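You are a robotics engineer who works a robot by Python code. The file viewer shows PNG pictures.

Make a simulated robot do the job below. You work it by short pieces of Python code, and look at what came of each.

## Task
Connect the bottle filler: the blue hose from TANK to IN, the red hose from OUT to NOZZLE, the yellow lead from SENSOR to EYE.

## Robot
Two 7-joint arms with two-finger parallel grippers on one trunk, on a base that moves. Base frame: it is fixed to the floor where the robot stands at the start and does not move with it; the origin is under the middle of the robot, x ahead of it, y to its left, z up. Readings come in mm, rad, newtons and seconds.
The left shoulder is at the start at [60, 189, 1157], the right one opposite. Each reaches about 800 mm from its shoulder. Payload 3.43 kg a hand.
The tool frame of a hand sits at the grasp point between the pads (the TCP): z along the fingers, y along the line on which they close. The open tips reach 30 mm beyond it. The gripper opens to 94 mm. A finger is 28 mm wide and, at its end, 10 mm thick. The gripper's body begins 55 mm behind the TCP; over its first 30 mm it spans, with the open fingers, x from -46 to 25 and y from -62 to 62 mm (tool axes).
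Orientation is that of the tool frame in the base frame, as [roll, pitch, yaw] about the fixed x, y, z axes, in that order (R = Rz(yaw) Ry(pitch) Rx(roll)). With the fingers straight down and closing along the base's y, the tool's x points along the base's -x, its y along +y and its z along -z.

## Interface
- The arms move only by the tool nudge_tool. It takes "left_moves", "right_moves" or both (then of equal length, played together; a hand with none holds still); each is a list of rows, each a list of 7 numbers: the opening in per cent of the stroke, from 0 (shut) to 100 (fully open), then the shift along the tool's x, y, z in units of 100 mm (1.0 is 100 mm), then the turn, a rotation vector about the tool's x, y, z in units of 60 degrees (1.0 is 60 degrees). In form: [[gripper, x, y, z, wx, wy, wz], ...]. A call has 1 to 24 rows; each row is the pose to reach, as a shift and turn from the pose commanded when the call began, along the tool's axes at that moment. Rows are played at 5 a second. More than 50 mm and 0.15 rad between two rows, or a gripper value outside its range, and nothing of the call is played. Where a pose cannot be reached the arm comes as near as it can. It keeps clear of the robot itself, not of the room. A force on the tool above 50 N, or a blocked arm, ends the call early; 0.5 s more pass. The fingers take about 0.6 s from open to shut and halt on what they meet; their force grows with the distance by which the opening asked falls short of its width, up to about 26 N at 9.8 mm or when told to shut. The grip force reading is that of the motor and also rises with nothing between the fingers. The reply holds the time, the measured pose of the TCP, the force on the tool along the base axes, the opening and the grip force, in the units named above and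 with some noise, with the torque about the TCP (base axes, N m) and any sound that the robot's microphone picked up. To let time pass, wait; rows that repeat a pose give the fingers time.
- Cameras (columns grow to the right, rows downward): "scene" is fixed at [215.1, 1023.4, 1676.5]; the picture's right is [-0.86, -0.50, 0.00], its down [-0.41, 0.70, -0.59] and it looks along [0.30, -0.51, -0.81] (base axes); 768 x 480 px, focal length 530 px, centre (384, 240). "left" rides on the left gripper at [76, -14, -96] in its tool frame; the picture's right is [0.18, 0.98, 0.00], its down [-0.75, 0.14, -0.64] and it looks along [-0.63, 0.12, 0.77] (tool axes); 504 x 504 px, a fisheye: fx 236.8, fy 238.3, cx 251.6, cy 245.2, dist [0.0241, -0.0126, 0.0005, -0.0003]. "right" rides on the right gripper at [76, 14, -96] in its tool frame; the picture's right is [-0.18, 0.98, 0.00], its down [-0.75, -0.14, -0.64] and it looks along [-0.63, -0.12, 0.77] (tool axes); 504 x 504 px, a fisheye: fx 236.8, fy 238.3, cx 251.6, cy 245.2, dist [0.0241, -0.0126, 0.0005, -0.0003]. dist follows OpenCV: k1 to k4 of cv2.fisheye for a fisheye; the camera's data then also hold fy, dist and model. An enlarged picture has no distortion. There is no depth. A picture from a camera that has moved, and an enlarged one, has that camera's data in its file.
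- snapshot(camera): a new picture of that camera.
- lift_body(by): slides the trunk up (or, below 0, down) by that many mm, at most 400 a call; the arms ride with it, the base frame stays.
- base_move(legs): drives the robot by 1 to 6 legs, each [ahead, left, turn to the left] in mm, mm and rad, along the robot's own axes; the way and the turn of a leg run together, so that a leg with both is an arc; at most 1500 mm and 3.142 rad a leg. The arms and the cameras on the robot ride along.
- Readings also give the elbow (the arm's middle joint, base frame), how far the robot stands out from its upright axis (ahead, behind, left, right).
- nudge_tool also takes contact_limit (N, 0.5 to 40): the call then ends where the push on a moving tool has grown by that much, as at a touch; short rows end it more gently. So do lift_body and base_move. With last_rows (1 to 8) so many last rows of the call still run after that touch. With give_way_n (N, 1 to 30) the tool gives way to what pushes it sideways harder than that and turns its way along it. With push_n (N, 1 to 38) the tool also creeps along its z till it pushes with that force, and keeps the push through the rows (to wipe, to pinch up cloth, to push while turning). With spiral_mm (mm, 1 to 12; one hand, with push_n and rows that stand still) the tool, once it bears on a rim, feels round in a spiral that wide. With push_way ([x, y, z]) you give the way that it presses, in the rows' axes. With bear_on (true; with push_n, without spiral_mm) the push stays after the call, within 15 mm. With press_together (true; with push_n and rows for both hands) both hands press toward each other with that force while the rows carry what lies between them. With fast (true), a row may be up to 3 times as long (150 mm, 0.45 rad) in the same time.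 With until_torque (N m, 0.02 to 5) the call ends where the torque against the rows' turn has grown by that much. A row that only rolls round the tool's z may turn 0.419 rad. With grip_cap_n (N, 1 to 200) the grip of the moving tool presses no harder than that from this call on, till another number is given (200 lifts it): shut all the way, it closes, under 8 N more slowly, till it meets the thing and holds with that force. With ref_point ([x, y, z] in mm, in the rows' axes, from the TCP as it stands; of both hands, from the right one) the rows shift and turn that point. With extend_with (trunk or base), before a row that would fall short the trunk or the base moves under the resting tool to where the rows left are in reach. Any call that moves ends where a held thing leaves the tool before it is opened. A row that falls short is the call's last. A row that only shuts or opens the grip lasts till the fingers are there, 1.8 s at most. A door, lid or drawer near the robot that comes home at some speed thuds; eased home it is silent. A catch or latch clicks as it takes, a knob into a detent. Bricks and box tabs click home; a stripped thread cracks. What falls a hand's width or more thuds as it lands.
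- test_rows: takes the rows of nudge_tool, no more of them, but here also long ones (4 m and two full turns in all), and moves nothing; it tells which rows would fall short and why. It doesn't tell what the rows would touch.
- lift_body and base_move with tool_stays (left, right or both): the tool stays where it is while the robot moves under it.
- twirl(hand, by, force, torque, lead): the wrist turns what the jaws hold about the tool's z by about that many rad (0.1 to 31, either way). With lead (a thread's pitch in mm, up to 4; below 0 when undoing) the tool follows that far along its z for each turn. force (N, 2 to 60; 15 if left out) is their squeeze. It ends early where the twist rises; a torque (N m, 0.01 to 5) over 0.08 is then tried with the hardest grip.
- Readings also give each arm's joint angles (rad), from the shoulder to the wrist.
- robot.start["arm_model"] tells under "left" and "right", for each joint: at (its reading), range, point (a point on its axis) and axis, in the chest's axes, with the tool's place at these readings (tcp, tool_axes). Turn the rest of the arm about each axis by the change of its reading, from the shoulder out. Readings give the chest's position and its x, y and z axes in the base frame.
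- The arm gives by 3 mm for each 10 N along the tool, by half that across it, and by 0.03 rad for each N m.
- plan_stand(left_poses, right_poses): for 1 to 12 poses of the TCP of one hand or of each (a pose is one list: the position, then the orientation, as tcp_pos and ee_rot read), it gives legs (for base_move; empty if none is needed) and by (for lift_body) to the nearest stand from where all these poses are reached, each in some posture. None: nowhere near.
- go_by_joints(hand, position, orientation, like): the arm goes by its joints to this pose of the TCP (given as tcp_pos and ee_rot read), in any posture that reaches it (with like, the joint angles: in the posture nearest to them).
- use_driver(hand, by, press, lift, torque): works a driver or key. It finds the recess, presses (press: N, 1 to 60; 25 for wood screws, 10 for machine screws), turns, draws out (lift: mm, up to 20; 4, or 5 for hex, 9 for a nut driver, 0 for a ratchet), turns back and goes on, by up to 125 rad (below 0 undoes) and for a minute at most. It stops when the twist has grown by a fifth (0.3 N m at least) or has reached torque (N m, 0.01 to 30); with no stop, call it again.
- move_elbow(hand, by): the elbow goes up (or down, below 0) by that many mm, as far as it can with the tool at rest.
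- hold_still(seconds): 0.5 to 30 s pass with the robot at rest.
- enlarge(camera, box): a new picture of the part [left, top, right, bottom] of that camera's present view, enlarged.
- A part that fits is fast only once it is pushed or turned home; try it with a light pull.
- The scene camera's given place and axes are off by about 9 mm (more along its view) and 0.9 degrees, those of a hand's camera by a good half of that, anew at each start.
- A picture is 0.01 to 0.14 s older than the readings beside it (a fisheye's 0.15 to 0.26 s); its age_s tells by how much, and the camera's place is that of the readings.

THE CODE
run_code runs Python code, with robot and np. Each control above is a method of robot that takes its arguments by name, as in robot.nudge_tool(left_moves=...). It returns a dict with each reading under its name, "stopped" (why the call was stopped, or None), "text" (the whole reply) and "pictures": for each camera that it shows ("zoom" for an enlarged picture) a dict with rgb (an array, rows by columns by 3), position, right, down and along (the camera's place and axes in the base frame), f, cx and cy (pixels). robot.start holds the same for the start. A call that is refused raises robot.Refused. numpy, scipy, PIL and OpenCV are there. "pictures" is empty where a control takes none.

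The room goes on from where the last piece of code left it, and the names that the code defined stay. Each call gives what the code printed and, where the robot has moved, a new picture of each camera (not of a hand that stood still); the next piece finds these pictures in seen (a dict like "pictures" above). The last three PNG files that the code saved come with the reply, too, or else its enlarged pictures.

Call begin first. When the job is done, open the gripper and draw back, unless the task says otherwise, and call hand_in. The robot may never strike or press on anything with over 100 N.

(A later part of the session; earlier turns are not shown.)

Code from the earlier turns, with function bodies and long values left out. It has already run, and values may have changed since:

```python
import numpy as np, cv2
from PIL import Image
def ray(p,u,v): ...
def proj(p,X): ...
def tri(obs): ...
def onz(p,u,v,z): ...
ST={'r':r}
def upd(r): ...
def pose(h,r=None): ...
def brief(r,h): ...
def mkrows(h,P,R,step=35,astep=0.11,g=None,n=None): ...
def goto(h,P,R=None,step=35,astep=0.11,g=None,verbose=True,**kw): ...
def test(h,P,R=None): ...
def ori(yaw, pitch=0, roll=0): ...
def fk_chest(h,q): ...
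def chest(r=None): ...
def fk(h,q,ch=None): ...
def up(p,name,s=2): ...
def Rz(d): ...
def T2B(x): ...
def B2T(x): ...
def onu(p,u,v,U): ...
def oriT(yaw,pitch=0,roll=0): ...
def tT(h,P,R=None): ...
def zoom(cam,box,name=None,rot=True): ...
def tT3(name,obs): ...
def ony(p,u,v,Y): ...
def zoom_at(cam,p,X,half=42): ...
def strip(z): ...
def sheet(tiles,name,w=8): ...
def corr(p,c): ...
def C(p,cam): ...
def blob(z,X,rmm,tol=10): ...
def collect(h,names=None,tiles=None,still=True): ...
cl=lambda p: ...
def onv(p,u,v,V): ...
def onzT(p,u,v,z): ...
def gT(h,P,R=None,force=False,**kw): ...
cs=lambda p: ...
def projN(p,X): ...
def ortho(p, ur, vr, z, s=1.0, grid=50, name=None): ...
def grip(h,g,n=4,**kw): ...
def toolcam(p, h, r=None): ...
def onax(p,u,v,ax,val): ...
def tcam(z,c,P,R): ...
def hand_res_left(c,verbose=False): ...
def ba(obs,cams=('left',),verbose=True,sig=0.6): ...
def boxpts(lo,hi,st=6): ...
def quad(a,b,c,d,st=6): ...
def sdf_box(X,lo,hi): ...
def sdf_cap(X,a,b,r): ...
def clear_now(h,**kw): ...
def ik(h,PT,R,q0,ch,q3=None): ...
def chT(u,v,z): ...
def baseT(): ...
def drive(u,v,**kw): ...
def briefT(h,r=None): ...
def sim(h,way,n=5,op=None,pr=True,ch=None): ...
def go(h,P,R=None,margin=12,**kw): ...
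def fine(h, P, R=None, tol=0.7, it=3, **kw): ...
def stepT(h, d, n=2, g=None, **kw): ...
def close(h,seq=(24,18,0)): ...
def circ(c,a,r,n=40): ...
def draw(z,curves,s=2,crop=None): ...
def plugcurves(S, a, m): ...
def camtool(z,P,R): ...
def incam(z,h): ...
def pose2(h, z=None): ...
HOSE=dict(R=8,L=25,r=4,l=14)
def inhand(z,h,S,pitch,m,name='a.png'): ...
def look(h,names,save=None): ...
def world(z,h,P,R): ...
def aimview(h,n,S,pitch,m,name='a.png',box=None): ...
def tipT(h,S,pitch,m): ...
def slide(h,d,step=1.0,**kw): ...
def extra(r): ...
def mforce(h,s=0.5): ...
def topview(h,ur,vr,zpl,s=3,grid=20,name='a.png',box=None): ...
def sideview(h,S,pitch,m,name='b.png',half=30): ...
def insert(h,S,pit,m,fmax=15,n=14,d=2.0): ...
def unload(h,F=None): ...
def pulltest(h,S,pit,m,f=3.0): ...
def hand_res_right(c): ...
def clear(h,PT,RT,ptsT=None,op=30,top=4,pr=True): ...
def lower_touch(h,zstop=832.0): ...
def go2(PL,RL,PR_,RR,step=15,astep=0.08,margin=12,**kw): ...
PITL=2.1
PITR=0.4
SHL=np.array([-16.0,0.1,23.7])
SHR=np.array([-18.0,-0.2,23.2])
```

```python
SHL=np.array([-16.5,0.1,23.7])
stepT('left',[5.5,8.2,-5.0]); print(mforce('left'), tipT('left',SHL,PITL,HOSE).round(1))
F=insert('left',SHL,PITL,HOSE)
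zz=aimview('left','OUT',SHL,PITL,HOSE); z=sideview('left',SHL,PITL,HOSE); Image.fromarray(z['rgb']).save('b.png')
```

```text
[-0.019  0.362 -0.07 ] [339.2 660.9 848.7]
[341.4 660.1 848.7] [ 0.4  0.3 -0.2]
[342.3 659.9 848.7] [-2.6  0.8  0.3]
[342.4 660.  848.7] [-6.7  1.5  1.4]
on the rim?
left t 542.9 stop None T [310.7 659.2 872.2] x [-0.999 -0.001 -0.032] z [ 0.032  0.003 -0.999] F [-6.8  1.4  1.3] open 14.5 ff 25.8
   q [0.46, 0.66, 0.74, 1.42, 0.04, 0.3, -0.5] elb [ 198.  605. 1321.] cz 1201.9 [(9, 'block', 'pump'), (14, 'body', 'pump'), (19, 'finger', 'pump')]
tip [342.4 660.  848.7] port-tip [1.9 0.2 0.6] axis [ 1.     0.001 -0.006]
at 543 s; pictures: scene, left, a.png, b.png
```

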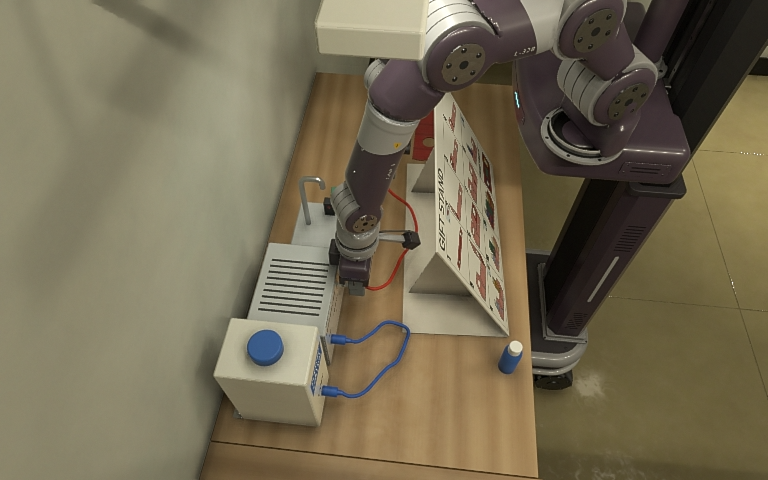

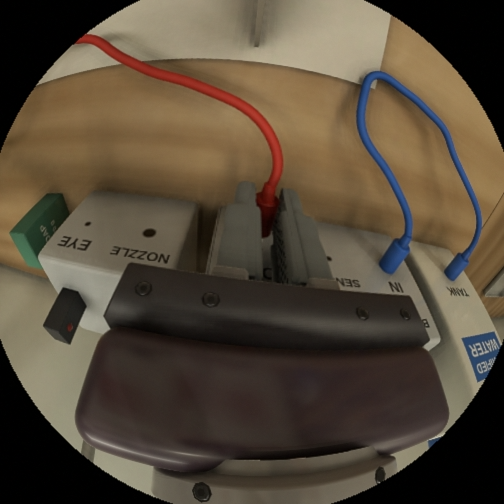

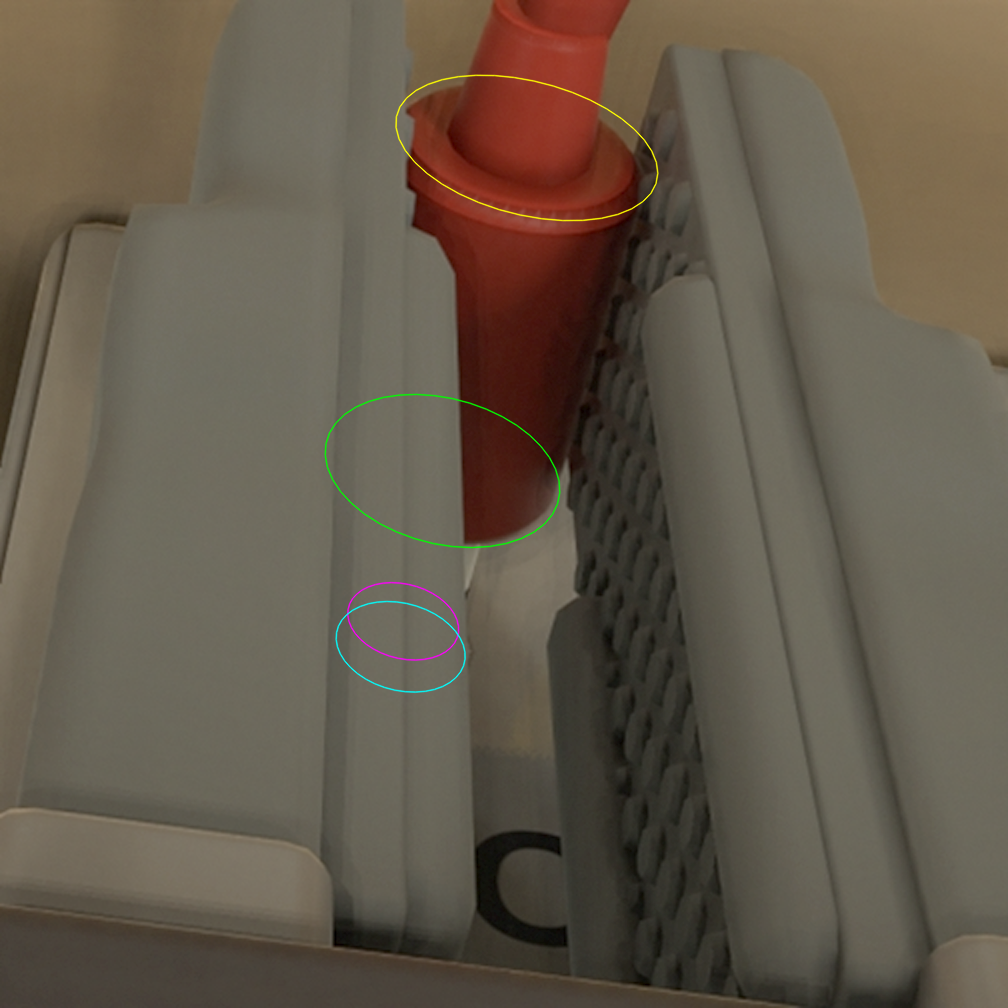

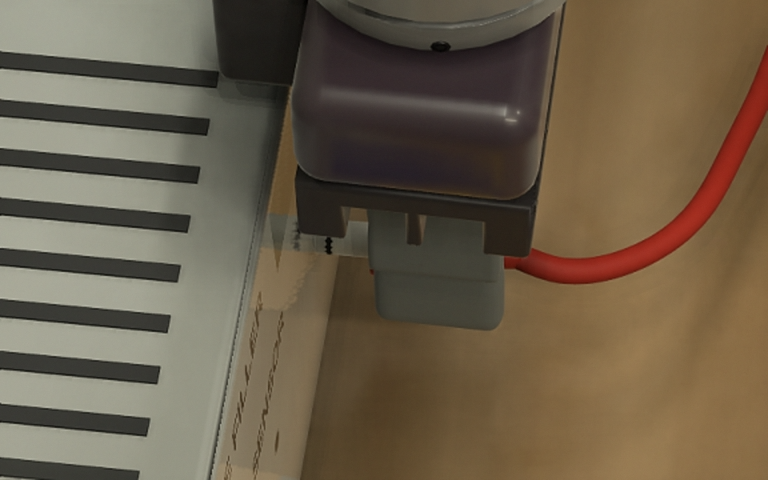

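```python
slide('left',[-5,0,0],step=2); stepT('left',[0,0.6,1.6]); print(mforce('left'), tipT('left',SHL,PITL,HOSE).round(1))
UF=342.5
F=insert('left',SHL,PITL,HOSE)
zz=aimview('left','OUT',SHL,PITL,HOSE); z=sideview('left',SHL,PITL,HOSE); Image.fromarray(z['rgb']).save('b.png')
```

```text
[ 0.143  0.617 -0.22 ] [340.8 660.3 849.5]
[342.5 659.6 850.4] [ 0.  -0.1 -0.3]
[344.6 660.2 850.5] [-1.2 -0.9  0.5]
[346.4 659.4 851. ] [-2.8 -2.7  2.5]
[347.8 659.8 851.2] [-4.1 -2.7  4. ]
[349.1 659.9 850.9] [-2.5 -0.6  3.2]
[351.4 659.5 851.5] [-5.7 -2.6  4.6]
left t 552.8 stop None T [320.7 659.5 874.4] x [-0.999  0.004 -0.036] z [ 0.036  0.    -0.999] F [-5.  -2.3  5.2] open 14.5 ff 26.4
   q [0.46, 0.66, 0.73, 1.4, 0.05, 0.31, -0.51] elb [ 199.  603. 1323.] cz 1203.5 [(9, 'finger', 'pump'), (11, 'block', 'pump'), (11, 'body', 'pump')]
tip [351.4 659.5 851.5] port-tip [-7.1  0.7 -2.2] axis [ 1.    -0.004 -0.   ]
at 553 s; pictures: scene, left, a.png, b.png
```

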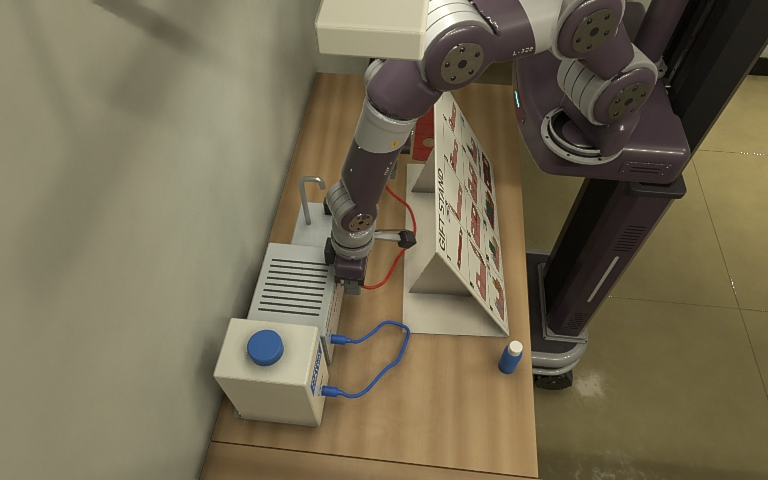

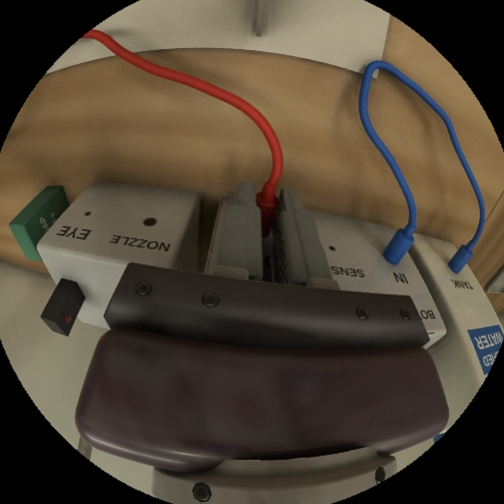

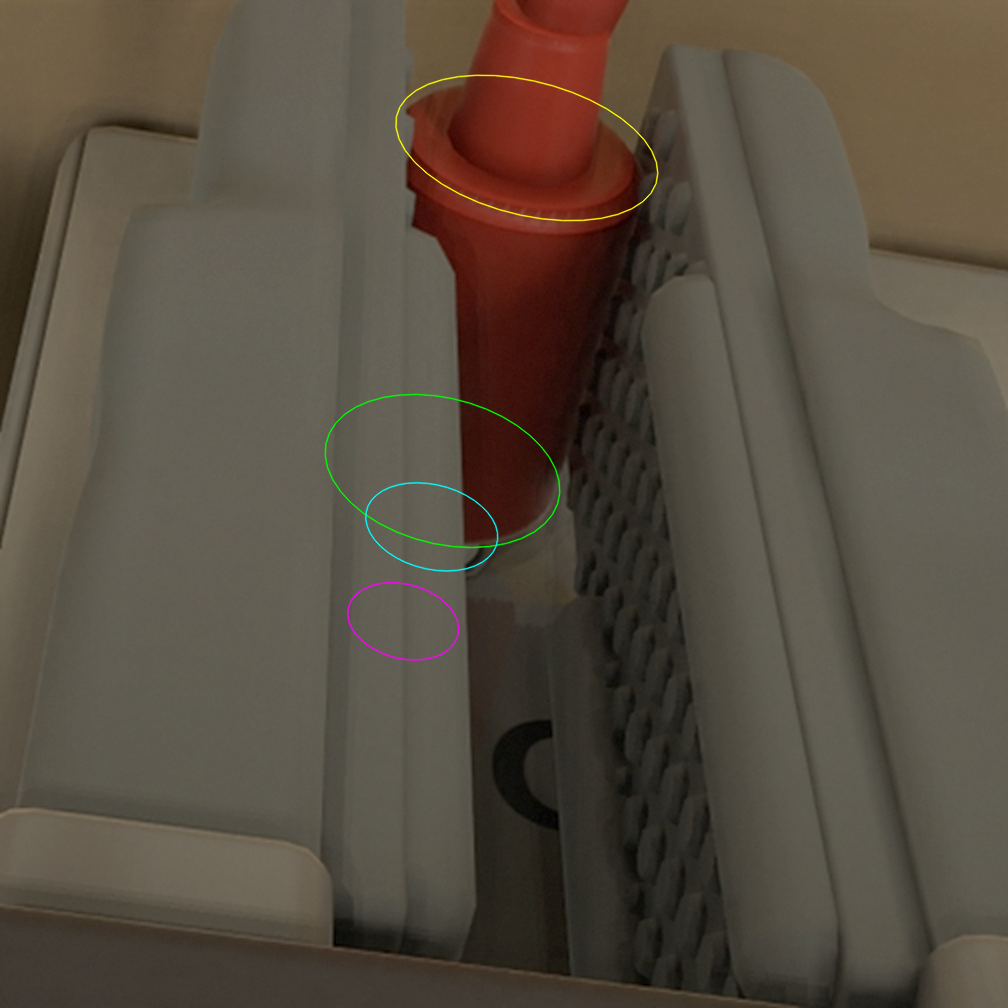

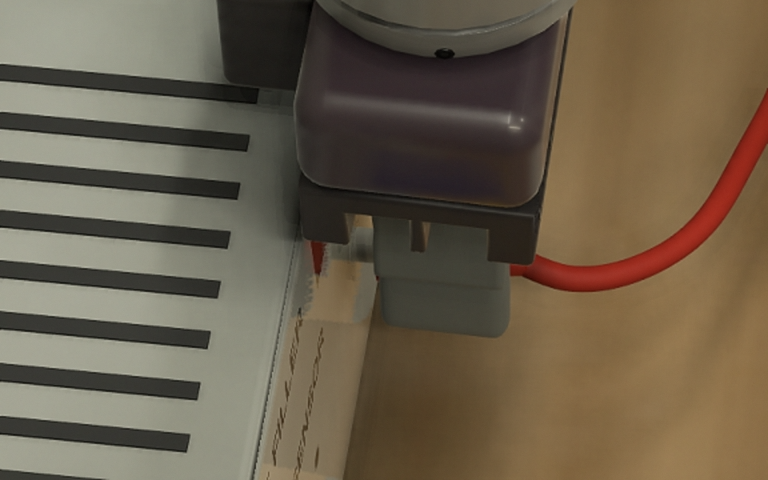

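```python
def insert2(h,S,pit,m,fmax=15,n=14,d=2.0,rim=None,frim=4.5):
    F=mforce(h); snap=False
    for i in range(n):
        lat=[np.clip(F[1]*0.15,-0.6,0.6) if abs(F[1])>1 else 0,np.clip(F[2]*0.22,-1,1) if abs(F[2])>1 else 0]
        r=slide(h,[d]+lat,contact_limit=12); snap|='heard' in r['text']; F=mforce(h); snap|='heard' in ST['r']['text']; t=tipT(h,S,pit,m); print(t.round(1),F.round(1))
        if r['stopped'] or abs(F[0])>fmax or np.hypot(F[1],F[2])>7: break
        if rim and t[0]<rim and abs(F[0])>frim: print('on the rim?'); break
    briefT(h); return F
F=insert2('left',SHL,PITL,HOSE,fmax=15.5)
zz=aimview('left','OUT',SHL,PITL,HOSE); z=sideview('left',SHL,PITL,HOSE); Image.fromarray(z['rgb']).save('b.png')
```

```text
[351.1 660.1 851.2] [-7.8  0.1  3.1]
[351.5 659.9 851.2] [-9.5  1.7  0.5]
[352.8 659.3 850.1] [-12.7  -1.2   0.4]
   text: heard: snap
[356.7 659.4 850.6] [-10.1   0.3   2.3]
[357.3 659.5 851. ] [-12.    1.1   0.6]
[356.7 660.2 850.4] [-16.1   2.2   1.5]
left t 562.0 stop None T [326.4 659.3 874.2] x [-1.    -0.    -0.022] z [ 0.022  0.001 -1.   ] F [-16.3   2.8   1.4] open 14.5 ff 25.5
   q [0.44, 0.69, 0.7, 1.37, 0.02, 0.35, -0.46] elb [ 202.  602. 1321.] cz 1204.2 [(3, 'finger', 'pump'), (11, 'block', 'pump'), (11, 'body', 'pump')]
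tip [356.7 660.2 850.4] port-tip [-12.4  -0.   -1.1] axis [ 1.     0.    -0.015]
at 562 s; pictures: scene, left, a.png, b.png
```

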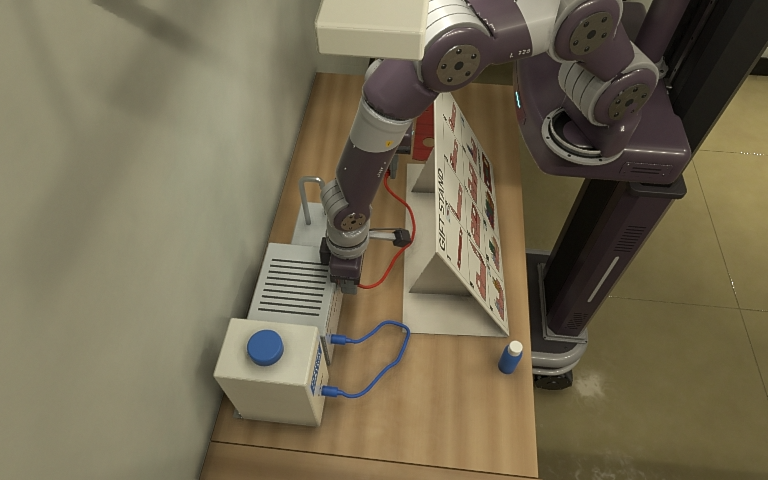

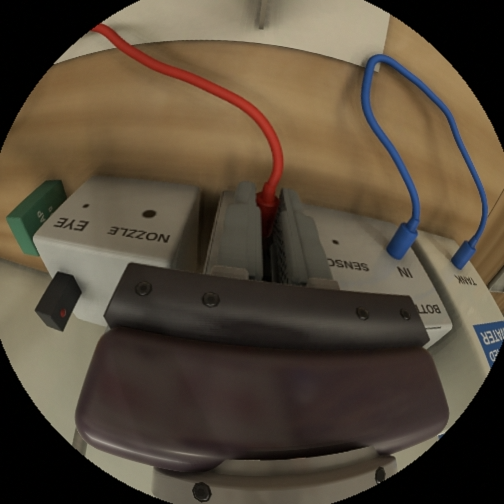

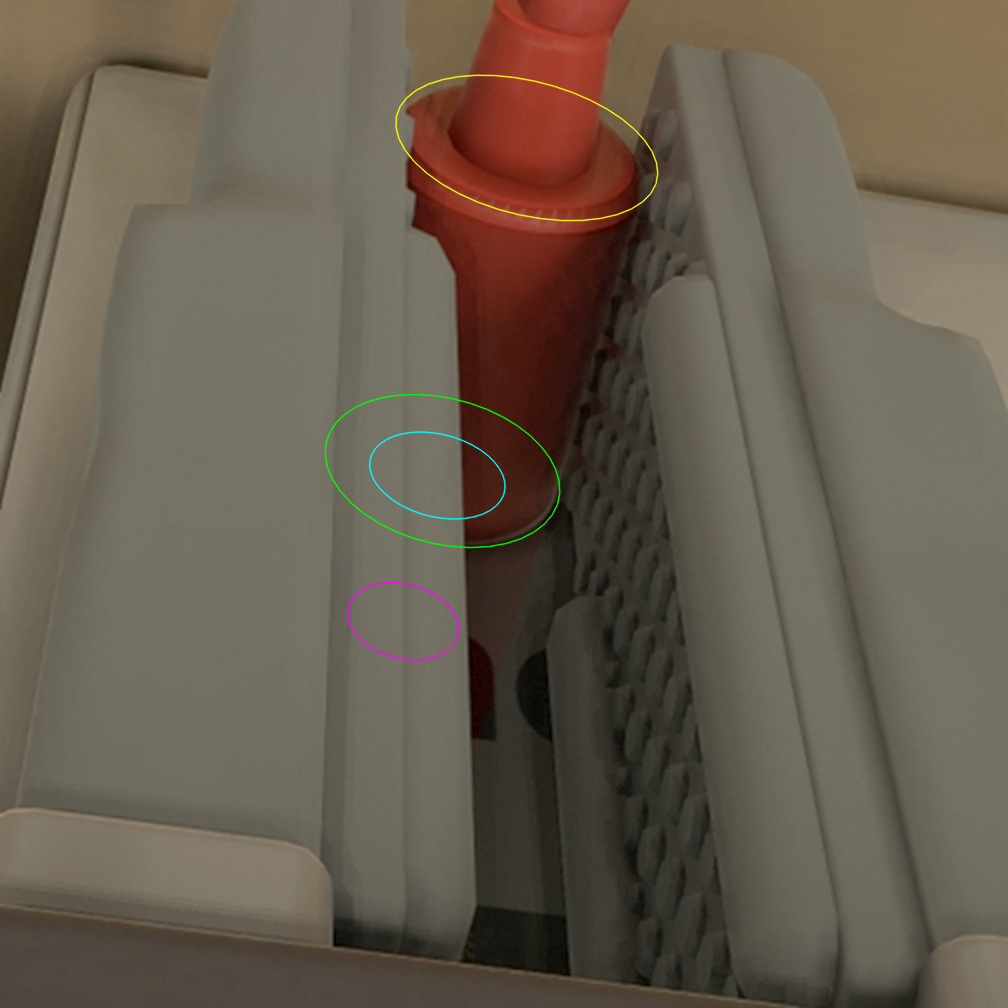

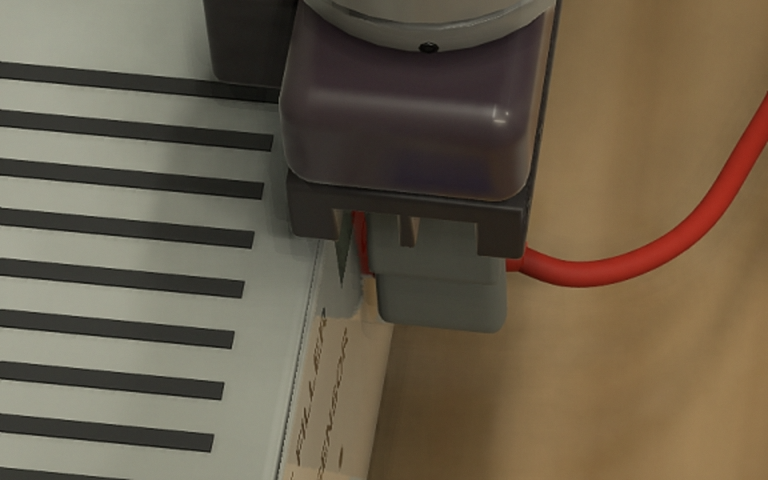

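```python
unload('left'); pulltest('left',SHL,PITL,HOSE)
grip('left',30)
slide('left',[-3,0,20],step=5); slide('left',[-14,0,20],step=5); briefT('left')
grip('left',12,2)
go('left',[303,675,918],oriT(-45,0),step=15,astep=0.09)
go('left',[288,720,935],oriT(-88,0),step=15,astep=0.09)
go('left',[265,830,960],oriT(-88,0),step=20)
z=zoom('scene',[310,150,470,350],'a.png')
```

```text
unload [-9.7 -1.8  0.5]
  unload [-0.9 -2.3 -4. ]
  unload [-0.6 -2.9 -1.8]
  unload [-0.3 -0.2  0.5]
  pull [356.9 660.  850.7] [ 2.8  0.9 -2.2]
  pull [357.2 659.7 850.8] [ 4.7  0.3 -0.3]
  unload [2.5 0.9 0.1]
  unload [-2.2  1.   1.4]
  unload [-0.5 -1.6  1. ]
left t 573.3 stop None T [326.  659.3 873.6] x [-0.999 -0.004 -0.038] z [ 0.038  0.003 -0.999] F [ 0.3 -0.3  0. ] open 28.6 ff 0.0
   q [0.45, 0.67, 0.72, 1.39, 0.05, 0.32, -0.49] elb [ 203.  602. 1320.] cz 1202.2 [(3, 'finger', 'pump'), (10, 'body', 'pump'), (11, 'block', 'pump')]
left t 576.2 stop None T [308.  658.5 915. ] x [-0.999 -0.004 -0.038] z [ 0.038  0.003 -0.999] F [0.5 0.4 0.2] open 28.6 ff 0.0
   q [0.47, 0.52, 0.73, 1.51, 0.05, 0.34, -0.51] elb [ 181.  597. 1358.] cz 1202.2 [(20, 'cam', 'sign'), (21, 'finger', 'pump'), (27, 'camarm', 'sign')]
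left t 576.9 stop None T [307.9 658.4 914.8] x [-0.999 -0.004 -0.038] z [ 0.038  0.001 -0.999] F [-0.3 -0.4  1.1] open 11.5 ff 0.1
   q [0.47, 0.52, 0.73, 1.51, 0.05, 0.35, -0.51] elb [ 182.  597. 1357.] cz 1202.2 [(20, 'cam', 'sign'), (22, 'finger', 'pump'), (27, 'camarm', 'sign')]
left t 579.2 stop None T [303.6 676.2 918. ] x [-0.707  0.708  0.005] z [-0.002  0.005 -1.   ] F [-0.5  0.3 -0.2] open 11.5 ff 0.0
   q [0.5, 0.54, 0.7, 1.48, -0.01, 0.41, -1.28] elb [ 180.  605. 1357.] cz 1202.2 [(14, 'finger', 'pump'), (32, 'cam', 'sign'), (39, 'camarm', 'sign')]
left t 581.3 stop None T [288.  718.5 935. ] x [-0.033  0.999 -0.005] z [ 0.003 -0.005 -1.   ] F [-0.4 -0.4  0.2] open 11.5 ff 0.1
   q [0.62, 0.53, 0.67, 1.47, 0.01, 0.47, -2.17] elb [ 162.  629. 1365.] cz 1202.2 [(37, 'finger', 'pump'), (51, 'body', 'sign'), (59, 'flange', 'sign')]
left t 583.1 stop None T [263.4 833.1 959.8] x [-0.035  0.999  0.001] z [-0.001  0.001 -1.   ] F [-1.8  0.1  0. ] open 11.5 ff 0.0
   q [0.85, 0.65, 0.54, 1.28, -0.0, 0.67, -2.39] elb [ 136.  682. 1355.] cz 1202.2 [(41, 'body', 'tank'), (58, 'finger', 'tank'), (65, 'block', 'tank')]
at 583 s; pictures: scene, left, a.png
```

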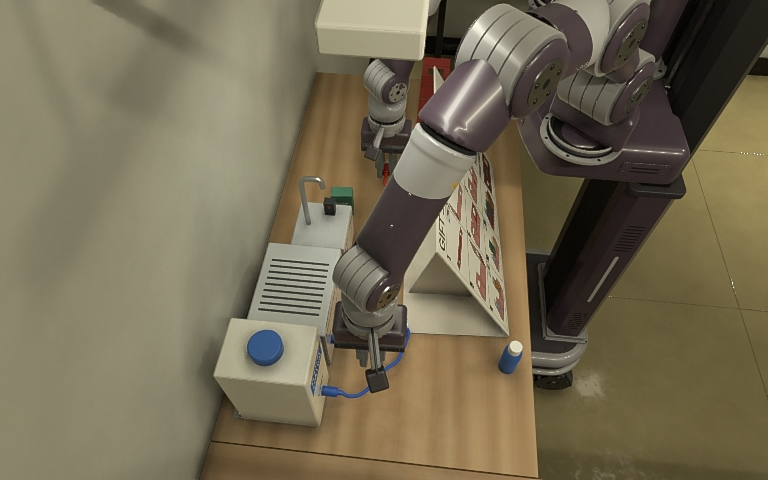

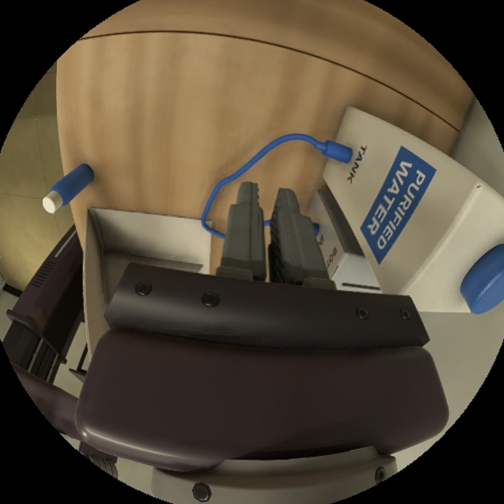

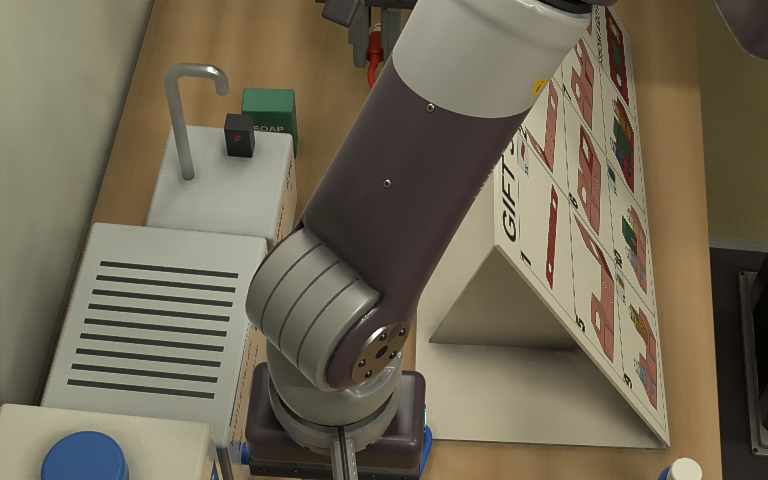

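```python
go('left',[120,850,1060],oriT(-30,0),step=25)
drive(-112,430,tool_stays='right'); briefT('right'); briefT('left')
sim('right',[([290,470,882],oriT(-65,0)),([296,535,878],oriT(-30,0)),([302,594,873],oriT(0,0))])
go('right',[290,470,882],oriT(-65,0),step=8,astep=0.06)
print(mforce('right'))
z=zoom('scene',[310,150,470,350],'a.png')
```

```text
left t 585.7 stop None T [ 120.9  847.6 1061.2] x [-0.868  0.496 -0.001] z [ 0.004  0.005 -1.   ] F [0.6 0.4 0.3] open 11.5 ff 0.0
   q [1.17, 0.25, 0.55, 1.59, 0.0, 0.74, -1.69] elb [  37.  654. 1442.] cz 1203.2 [(108, 'block', 'sign'), (114, 'body', 'sign'), (115, 'elbow', 'lamp')]
base None [-113.5  430.2   -0. ] [452.0, 252.0, 602.0, 273.0]
right t 589.4 stop None T [288.  386.5 885.6] x [ 0.    1.   -0.01] z [-0.005 -0.01  -1.   ] F [ 0.4 -0.4 -0.6] open 14.9 ff 26.0
   q [-0.4, 0.7, 0.54, 1.62, -0.02, 0.28, 1.99] elb [ 192.  347. 1342.] cz 1203.4 [(39, 'flange', 'sign'), (39, 'wrist', 'sign'), (41, 'body', 'gus2')]
left t 589.4 stop None T [ 104.   978.6 1061. ] x [-0.867  0.498 -0.001] z [ 0.004  0.005 -1.   ] F [0.  0.1 0. ] open 11.5 ff 0.1
   q [1.17, 0.26, 0.55, 1.59, 0.0, 0.74, -1.69] elb [  20.  785. 1442.] cz 1203.4 [(130, 'elbow', 'lamp'), (150, 'forearm', 'lamp'), (209, 'elbow', 'brk')]
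 sim [290. 470. 882.] [-0.59, 0.81, 0.47, 1.48, 0.0, 0.38, 1.72] 0.0 [(30, 'finger', 'soap'), (40, 'finger', 'nozz'), (40, 'flange', 'sign')]
 sim [296. 535. 878.] [-0.7, 0.94, 0.38, 1.3, 0.0, 0.51, 1.22] 0.0 [(23, 'finger', 'nozz'), (27, 'block', 'eye'), (29, 'body', 'eye')]
 sim [302. 594. 873.] [-0.78, 1.11, 0.27, 1.1, 0.0, 0.66, 0.78] 0.0 [(18, 'body', 'pump'), (19, 'block', 'pump'), (23, 'cam', 'gus1')]
right t 592.3 stop None T [291.4 469.1 881.8] x [-0.423  0.906  0.005] z [ 0.001  0.006 -1.   ] F [ 0.2 -0.4 -1.2] open 14.9 ff 26.1
   q [-0.58, 0.81, 0.48, 1.48, 0.01, 0.38, 1.7] elb [ 179.  396. 1326.] cz 1203.4 [(29, 'finger', 'soap'), (39, 'finger', 'nozz'), (43, 'body', 'eye')]
[-0.28  -0.223  0.08 ]
at 593 s; pictures: scene, right, left, a.png
```

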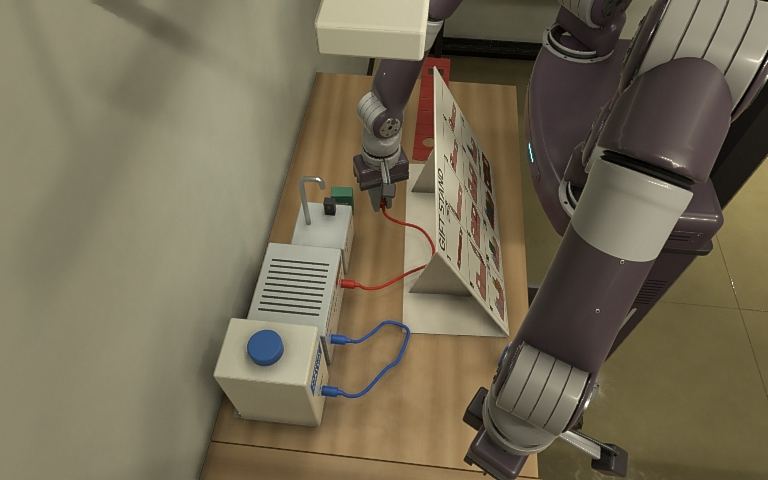

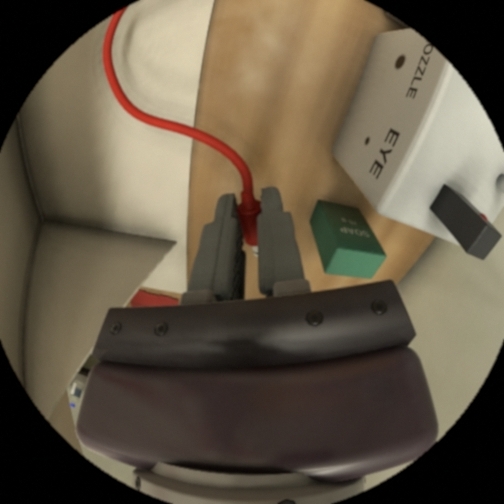

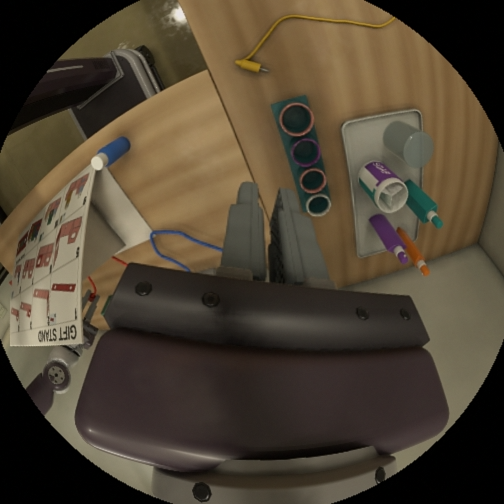

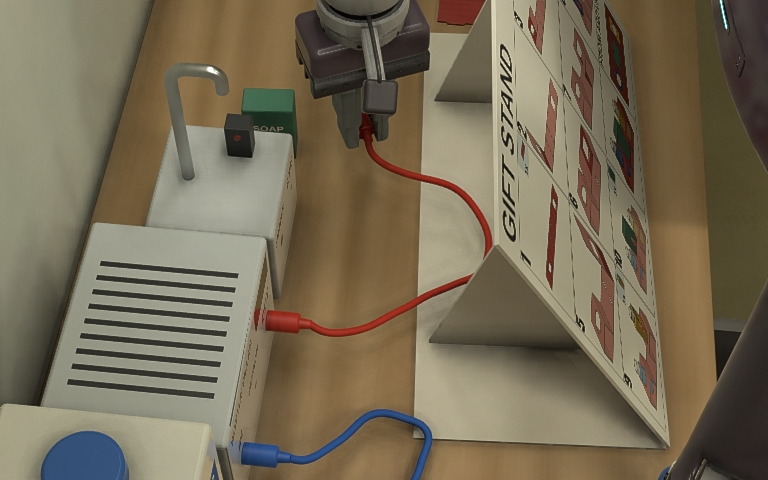

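```python
go('right',[296,535,878],oriT(-30,0),step=8,astep=0.06)
go('right',[300,594,873],oriT(0,PITR),step=8,astep=0.06)
print(mforce('right'))
zz=aimview('right','NOZZLE',SHR,PITR,HOSE,box=[200,195,300,295])
```

```text
right t 595.5 stop None T [294.2 536.6 877.5] x [-0.865  0.501 -0.003] z [ 0.001 -0.004 -1.   ] F [-0.2  0.7 -0.5] open 14.9 ff 25.9
   q [-0.7, 0.94, 0.39, 1.3, -0.0, 0.52, 1.23] elb [ 169.  431. 1301.] cz 1202.8 [(25, 'finger', 'nozz'), (29, 'block', 'eye'), (34, 'body', 'faucet')]
right t 597.7 stop None T [300.5 595.4 873.8] x [-1.     0.001 -0.003] z [ 0.003  0.003 -1.   ] F [-1.   0.4 -0.8] open 14.9 ff 26.0
   q [-0.78, 1.09, 0.29, 1.1, 0.0, 0.65, 0.78] elb [ 162.  457. 1272.] cz 1202.8 [(19, 'block', 'pump'), (21, 'cam', 'gus1'), (22, 'body', 'pump')]
[ 0.394 -0.15  -0.34 ]
tip [332.5 594.6 850.4] port-tip [11.8 -8.6 -1.1] axis [ 1.    -0.003 -0.006]
at 598 s; pictures: scene, right, a.png
```

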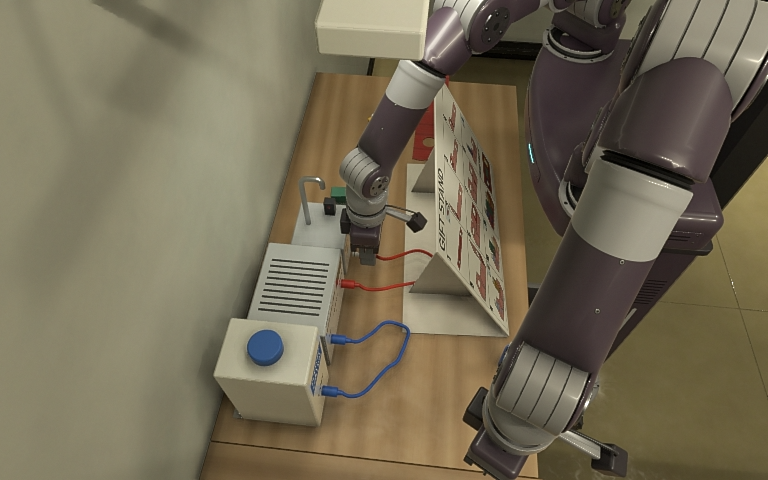

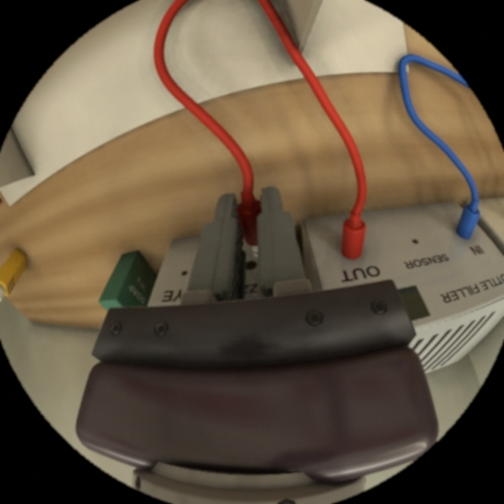

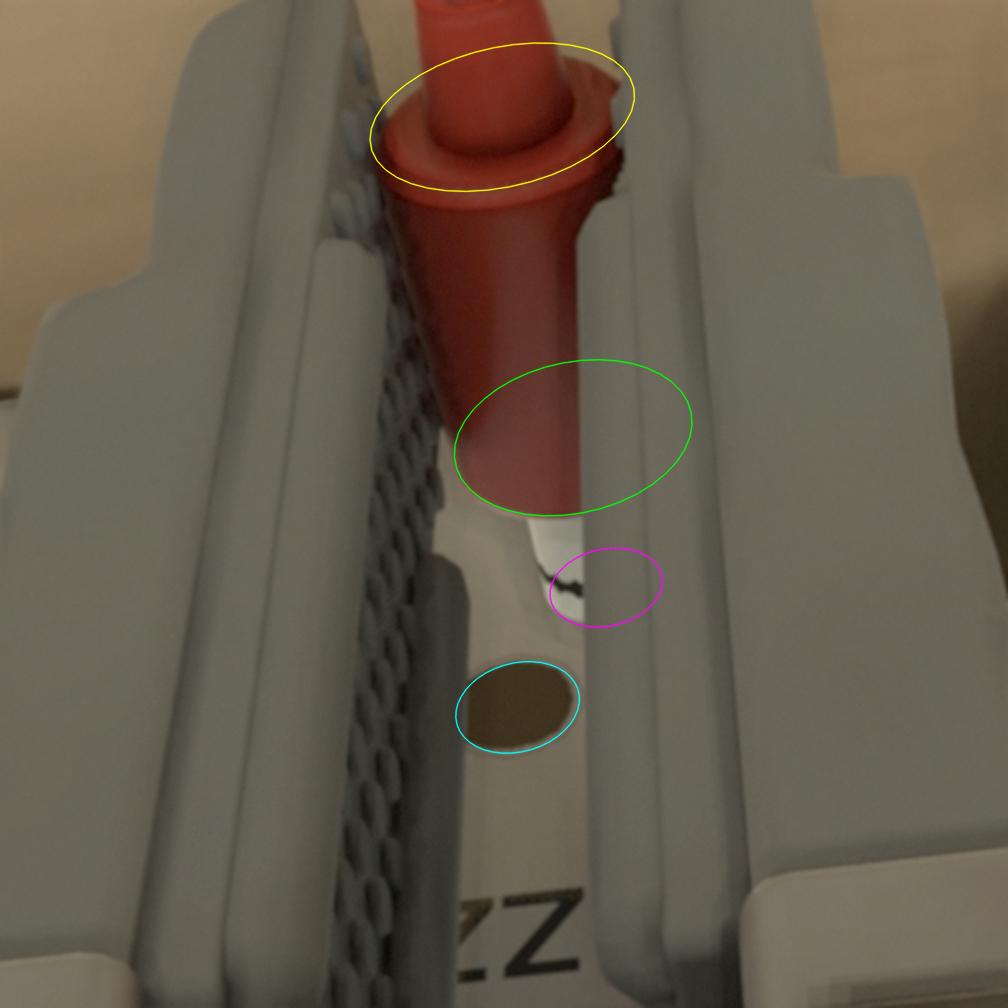

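```python
stepT('right',[6,-8.8,0.2]); print(mforce('right'), tipT('right',SHR,PITR,HOSE).round(1))
F=insert2('right',SHR,PITR,HOSE,fmax=15.5,n=16,rim=345)
zz=aimview('right','NOZZLE',SHR,PITR,HOSE,box=[200,195,300,295]); z=sideview('right',SHR,PITR,HOSE); Image.fromarray(z['rgb']).save('b.png')
```

```text
[-0.081 -0.15   0.13 ] [338.2 585.3 850. ]
[340.8 585.1 849.5] [-0.3  0.  -0.2]
[341.9 585.8 849.4] [-0.3  0.  -0.3]
[343.2 584.6 849.9] [-0.1 -0.5 -0.6]
[346.3 585.2 850.5] [-1.3 -0.1 -3.3]
[346.6 585.9 849.6] [-2.8 -0.1 -0.5]
[347.8 585.4 849. ] [-4.8  0.1 -0.5]
[351.6 585.  849.3] [-4.3 -0.6 -0.4]
[352.3 584.6 849.6] [-6.4 -0.4 -0.2]
[352.2 585.6 849. ] [-9.3 -0.4  0.2]
[353.6 584.5 849.5] [-11.3  -0.6   0.1]
   text: heard: snap
[356.3 585.2 848.7] [-9.8 -0.8 -0.6]
[357.1 586.  849. ] [-10.1  -0.5   0.1]
[357.2 585.9 848.9] [-13.5  -0.5   1.1]
[357.1 585.7 849.1] [-18.    2.1   1.2]
right t 618.1 stop None T [325.3 585.9 872.6] x [-1.    -0.007  0.004] z [-0.004  0.001 -1.   ] F [-18.5   1.5   0.9] open 14.9 ff 26.3
   q [-0.73, 1.16, 0.25, 1.02, 0.01, 0.72, 0.72] elb [ 174.  449. 1260.] cz 1202.9 [(4, 'finger', 'nozz'), (8, 'flange', 'faucet'), (9, 'body', 'pump')]
tip [357.1 585.7 849.1] port-tip [-12.8   0.3   0.2] axis [ 1.     0.007 -0.013]
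at 618 s; pictures: scene, right, a.png, b.png
```

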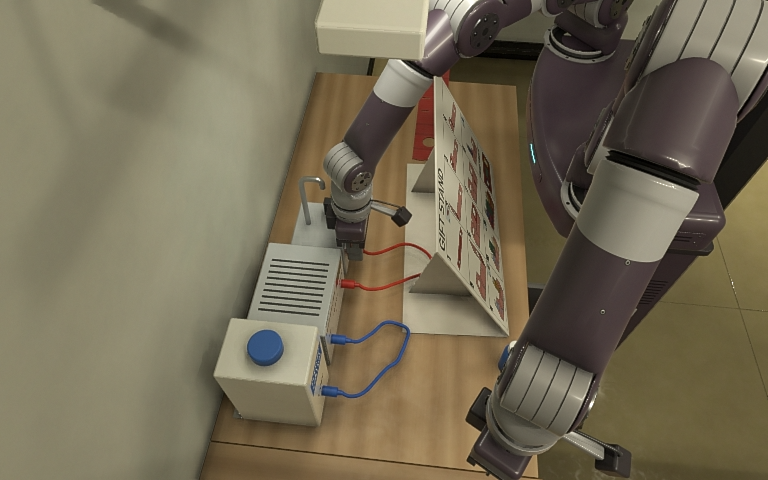

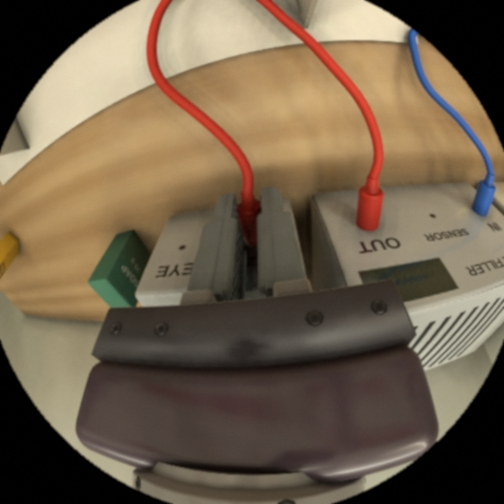

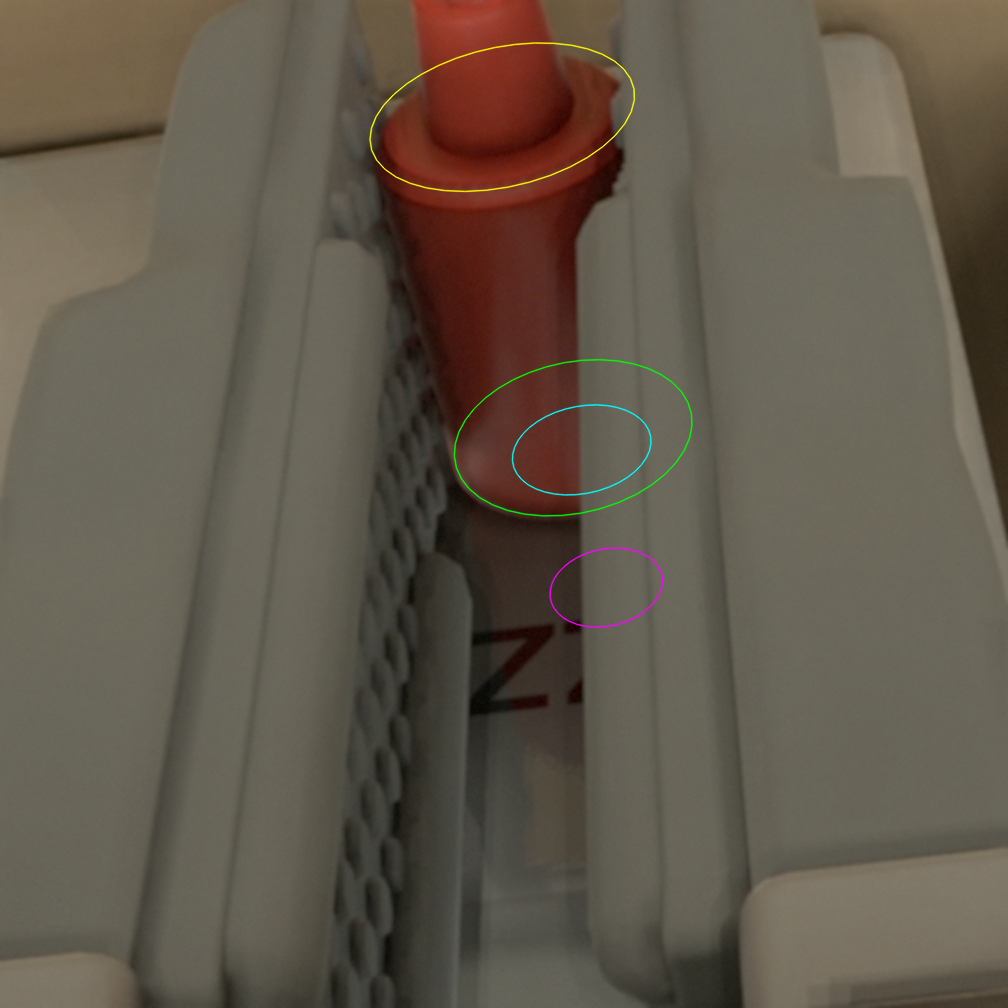

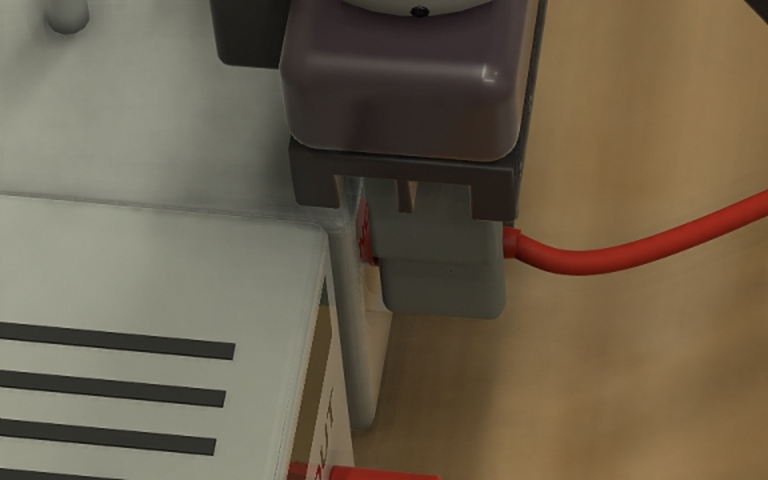

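```python
unload('right'); pulltest('right',SHR,PITR,HOSE)
grip('right',30)
slide('right',[-16,0,16],step=4); slide('right',[-5,0,20],step=5); briefT('right')
grip('right',12,2)
go('right',[300,560,912],oriT(45,0),step=15,astep=0.09)
go('right',[292,480,930],oriT(88,0),step=15,astep=0.09)
go('right',[298,330,960],oriT(90,0),step=25)
go('right',[290,140,985],oriT(70,0),step=25)
go('right',[130,60,1080],oriT(-20,0),step=25,astep=0.12)
z=zoom('scene',[300,220,460,420],'a.png')
```

```text
unload [-13.4   0.6  -1.5]
  unload [-5.1 -2.7 -0.4]
  unload [ 1.8 -3.5 -1.6]
  unload [-0.3 -1.2 -0.9]
  pull [357.4 585.7 849. ] [ 2.6  0.2 -1.2]
  pull [357.5 585.7 849.1] [ 5.2  0.2 -0.6]
  unload [ 0.3  0.1 -0.2]
right t 627.5 stop None T [325.2 585.9 872.3] x [-1.    -0.004 -0.004] z [ 0.004 -0.004 -1.   ] F [-0.2 -0.2  0. ] open 28.8 ff 0.1
   q [-0.74, 1.14, 0.26, 1.04, -0.01, 0.7, 0.74] elb [ 174.  449. 1263.] cz 1203.2 [(4, 'finger', 'nozz'), (8, 'body', 'pump'), (9, 'flange', 'faucet')]
right t 630.4 stop None T [304.  584.8 908.2] x [-1.    -0.004 -0.006] z [ 0.006 -0.003 -1.   ] F [-0.5 -0.3 -0.6] open 28.8 ff 0.0
   q [-0.77, 0.99, 0.3, 1.18, -0.01, 0.68, 0.77] elb [ 159.  447. 1302.] cz 1203.2 [(20, 'cam', 'sign'), (24, 'block', 'faucet'), (26, 'finger', 'nozz')]
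right t 631.2 stop None T [304.9 585.9 909. ] x [-1.    -0.004 -0.004] z [ 0.004 -0.004 -1.   ] F [-0.8 -0.8 -0.7] open 11.7 ff 0.0
   q [-0.77, 0.99, 0.3, 1.17, -0.01, 0.68, 0.77] elb [ 159.  448. 1302.] cz 1203.2 [(20, 'cam', 'sign'), (23, 'block', 'faucet'), (25, 'finger', 'nozz')]
right t 633.4 stop None T [299.3 559.2 911.7] x [-0.705 -0.71  -0.004] z [ 0.001  0.005 -1.   ] F [-0.3 -0.3 -0.4] open 11.7 ff 0.1
   q [-0.73, 0.9, 0.36, 1.27, 0.0, 0.61, -0.06] elb [ 160.  434. 1318.] cz 1203.2 [(20, 'cam', 'sign'), (23, 'finger', 'nozz'), (26, 'body', 'faucet')]
right t 635.6 stop None T [292.4 479.6 929.3] x [-0.035 -0.999  0.003] z [-0.002 -0.003 -1.   ] F [-0.5  0.1  0.2] open 11.7 ff 0.1
   q [-0.6, 0.7, 0.46, 1.51, 0.0, 0.48, -0.94] elb [ 162.  390. 1358.] cz 1203.2 [(38, 'finger', 'nozz'), (42, 'body', 'sign'), (44, 'cam', 'sign')]
right t 637.4 stop None T [296.1 328.9 960.3] x [-0.001 -1.    -0.005] z [-0.002  0.005 -1.   ] F [0.4 0.2 0. ] open 11.7 ff 0.1
   q [-0.24, 0.46, 0.53, 1.75, 0.01, 0.39, -1.34] elb [ 165.  295. 1403.] cz 1203.4 [(36, 'body', 'sign'), (47, 'elbow', 'lamp'), (53, 'cam', 'sign')]
right t 639.6 stop None T [290.5 140.4 983.6] x [-0.35  -0.937 -0.003] z [ 0.004  0.002 -1.   ] F [ 0.1 -0.2  0.2] open 11.7 ff 0.0
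   q [0.29, 0.4, 0.52, 1.78, 0.01, 0.44, -1.51] elb [ 148.  182. 1419.] cz 1203.4 [(43, 'elbow', 'lamp'), (95, 'finger', 'ybottle'), (99, 'forearm', 'lamp')]
right t 643.6 stop None T [ 131.    61.  1082.4] x [-0.941  0.337  0.001] z [-0.002 -0.002 -1.   ] F [-0.2 -0.4 -0.5] open 11.7 ff 0.0
   q [0.78, -0.07, 0.46, 2.18, -0.0, 0.57, -0.43] elb [   5.  184. 1495.] cz 1203.2 [(108, 'elbow', 'lamp'), (127, 'forearm', 'lamp'), (179, 'wrist', 'lamp')]
at 644 s; pictures: scene, right, a.png
```

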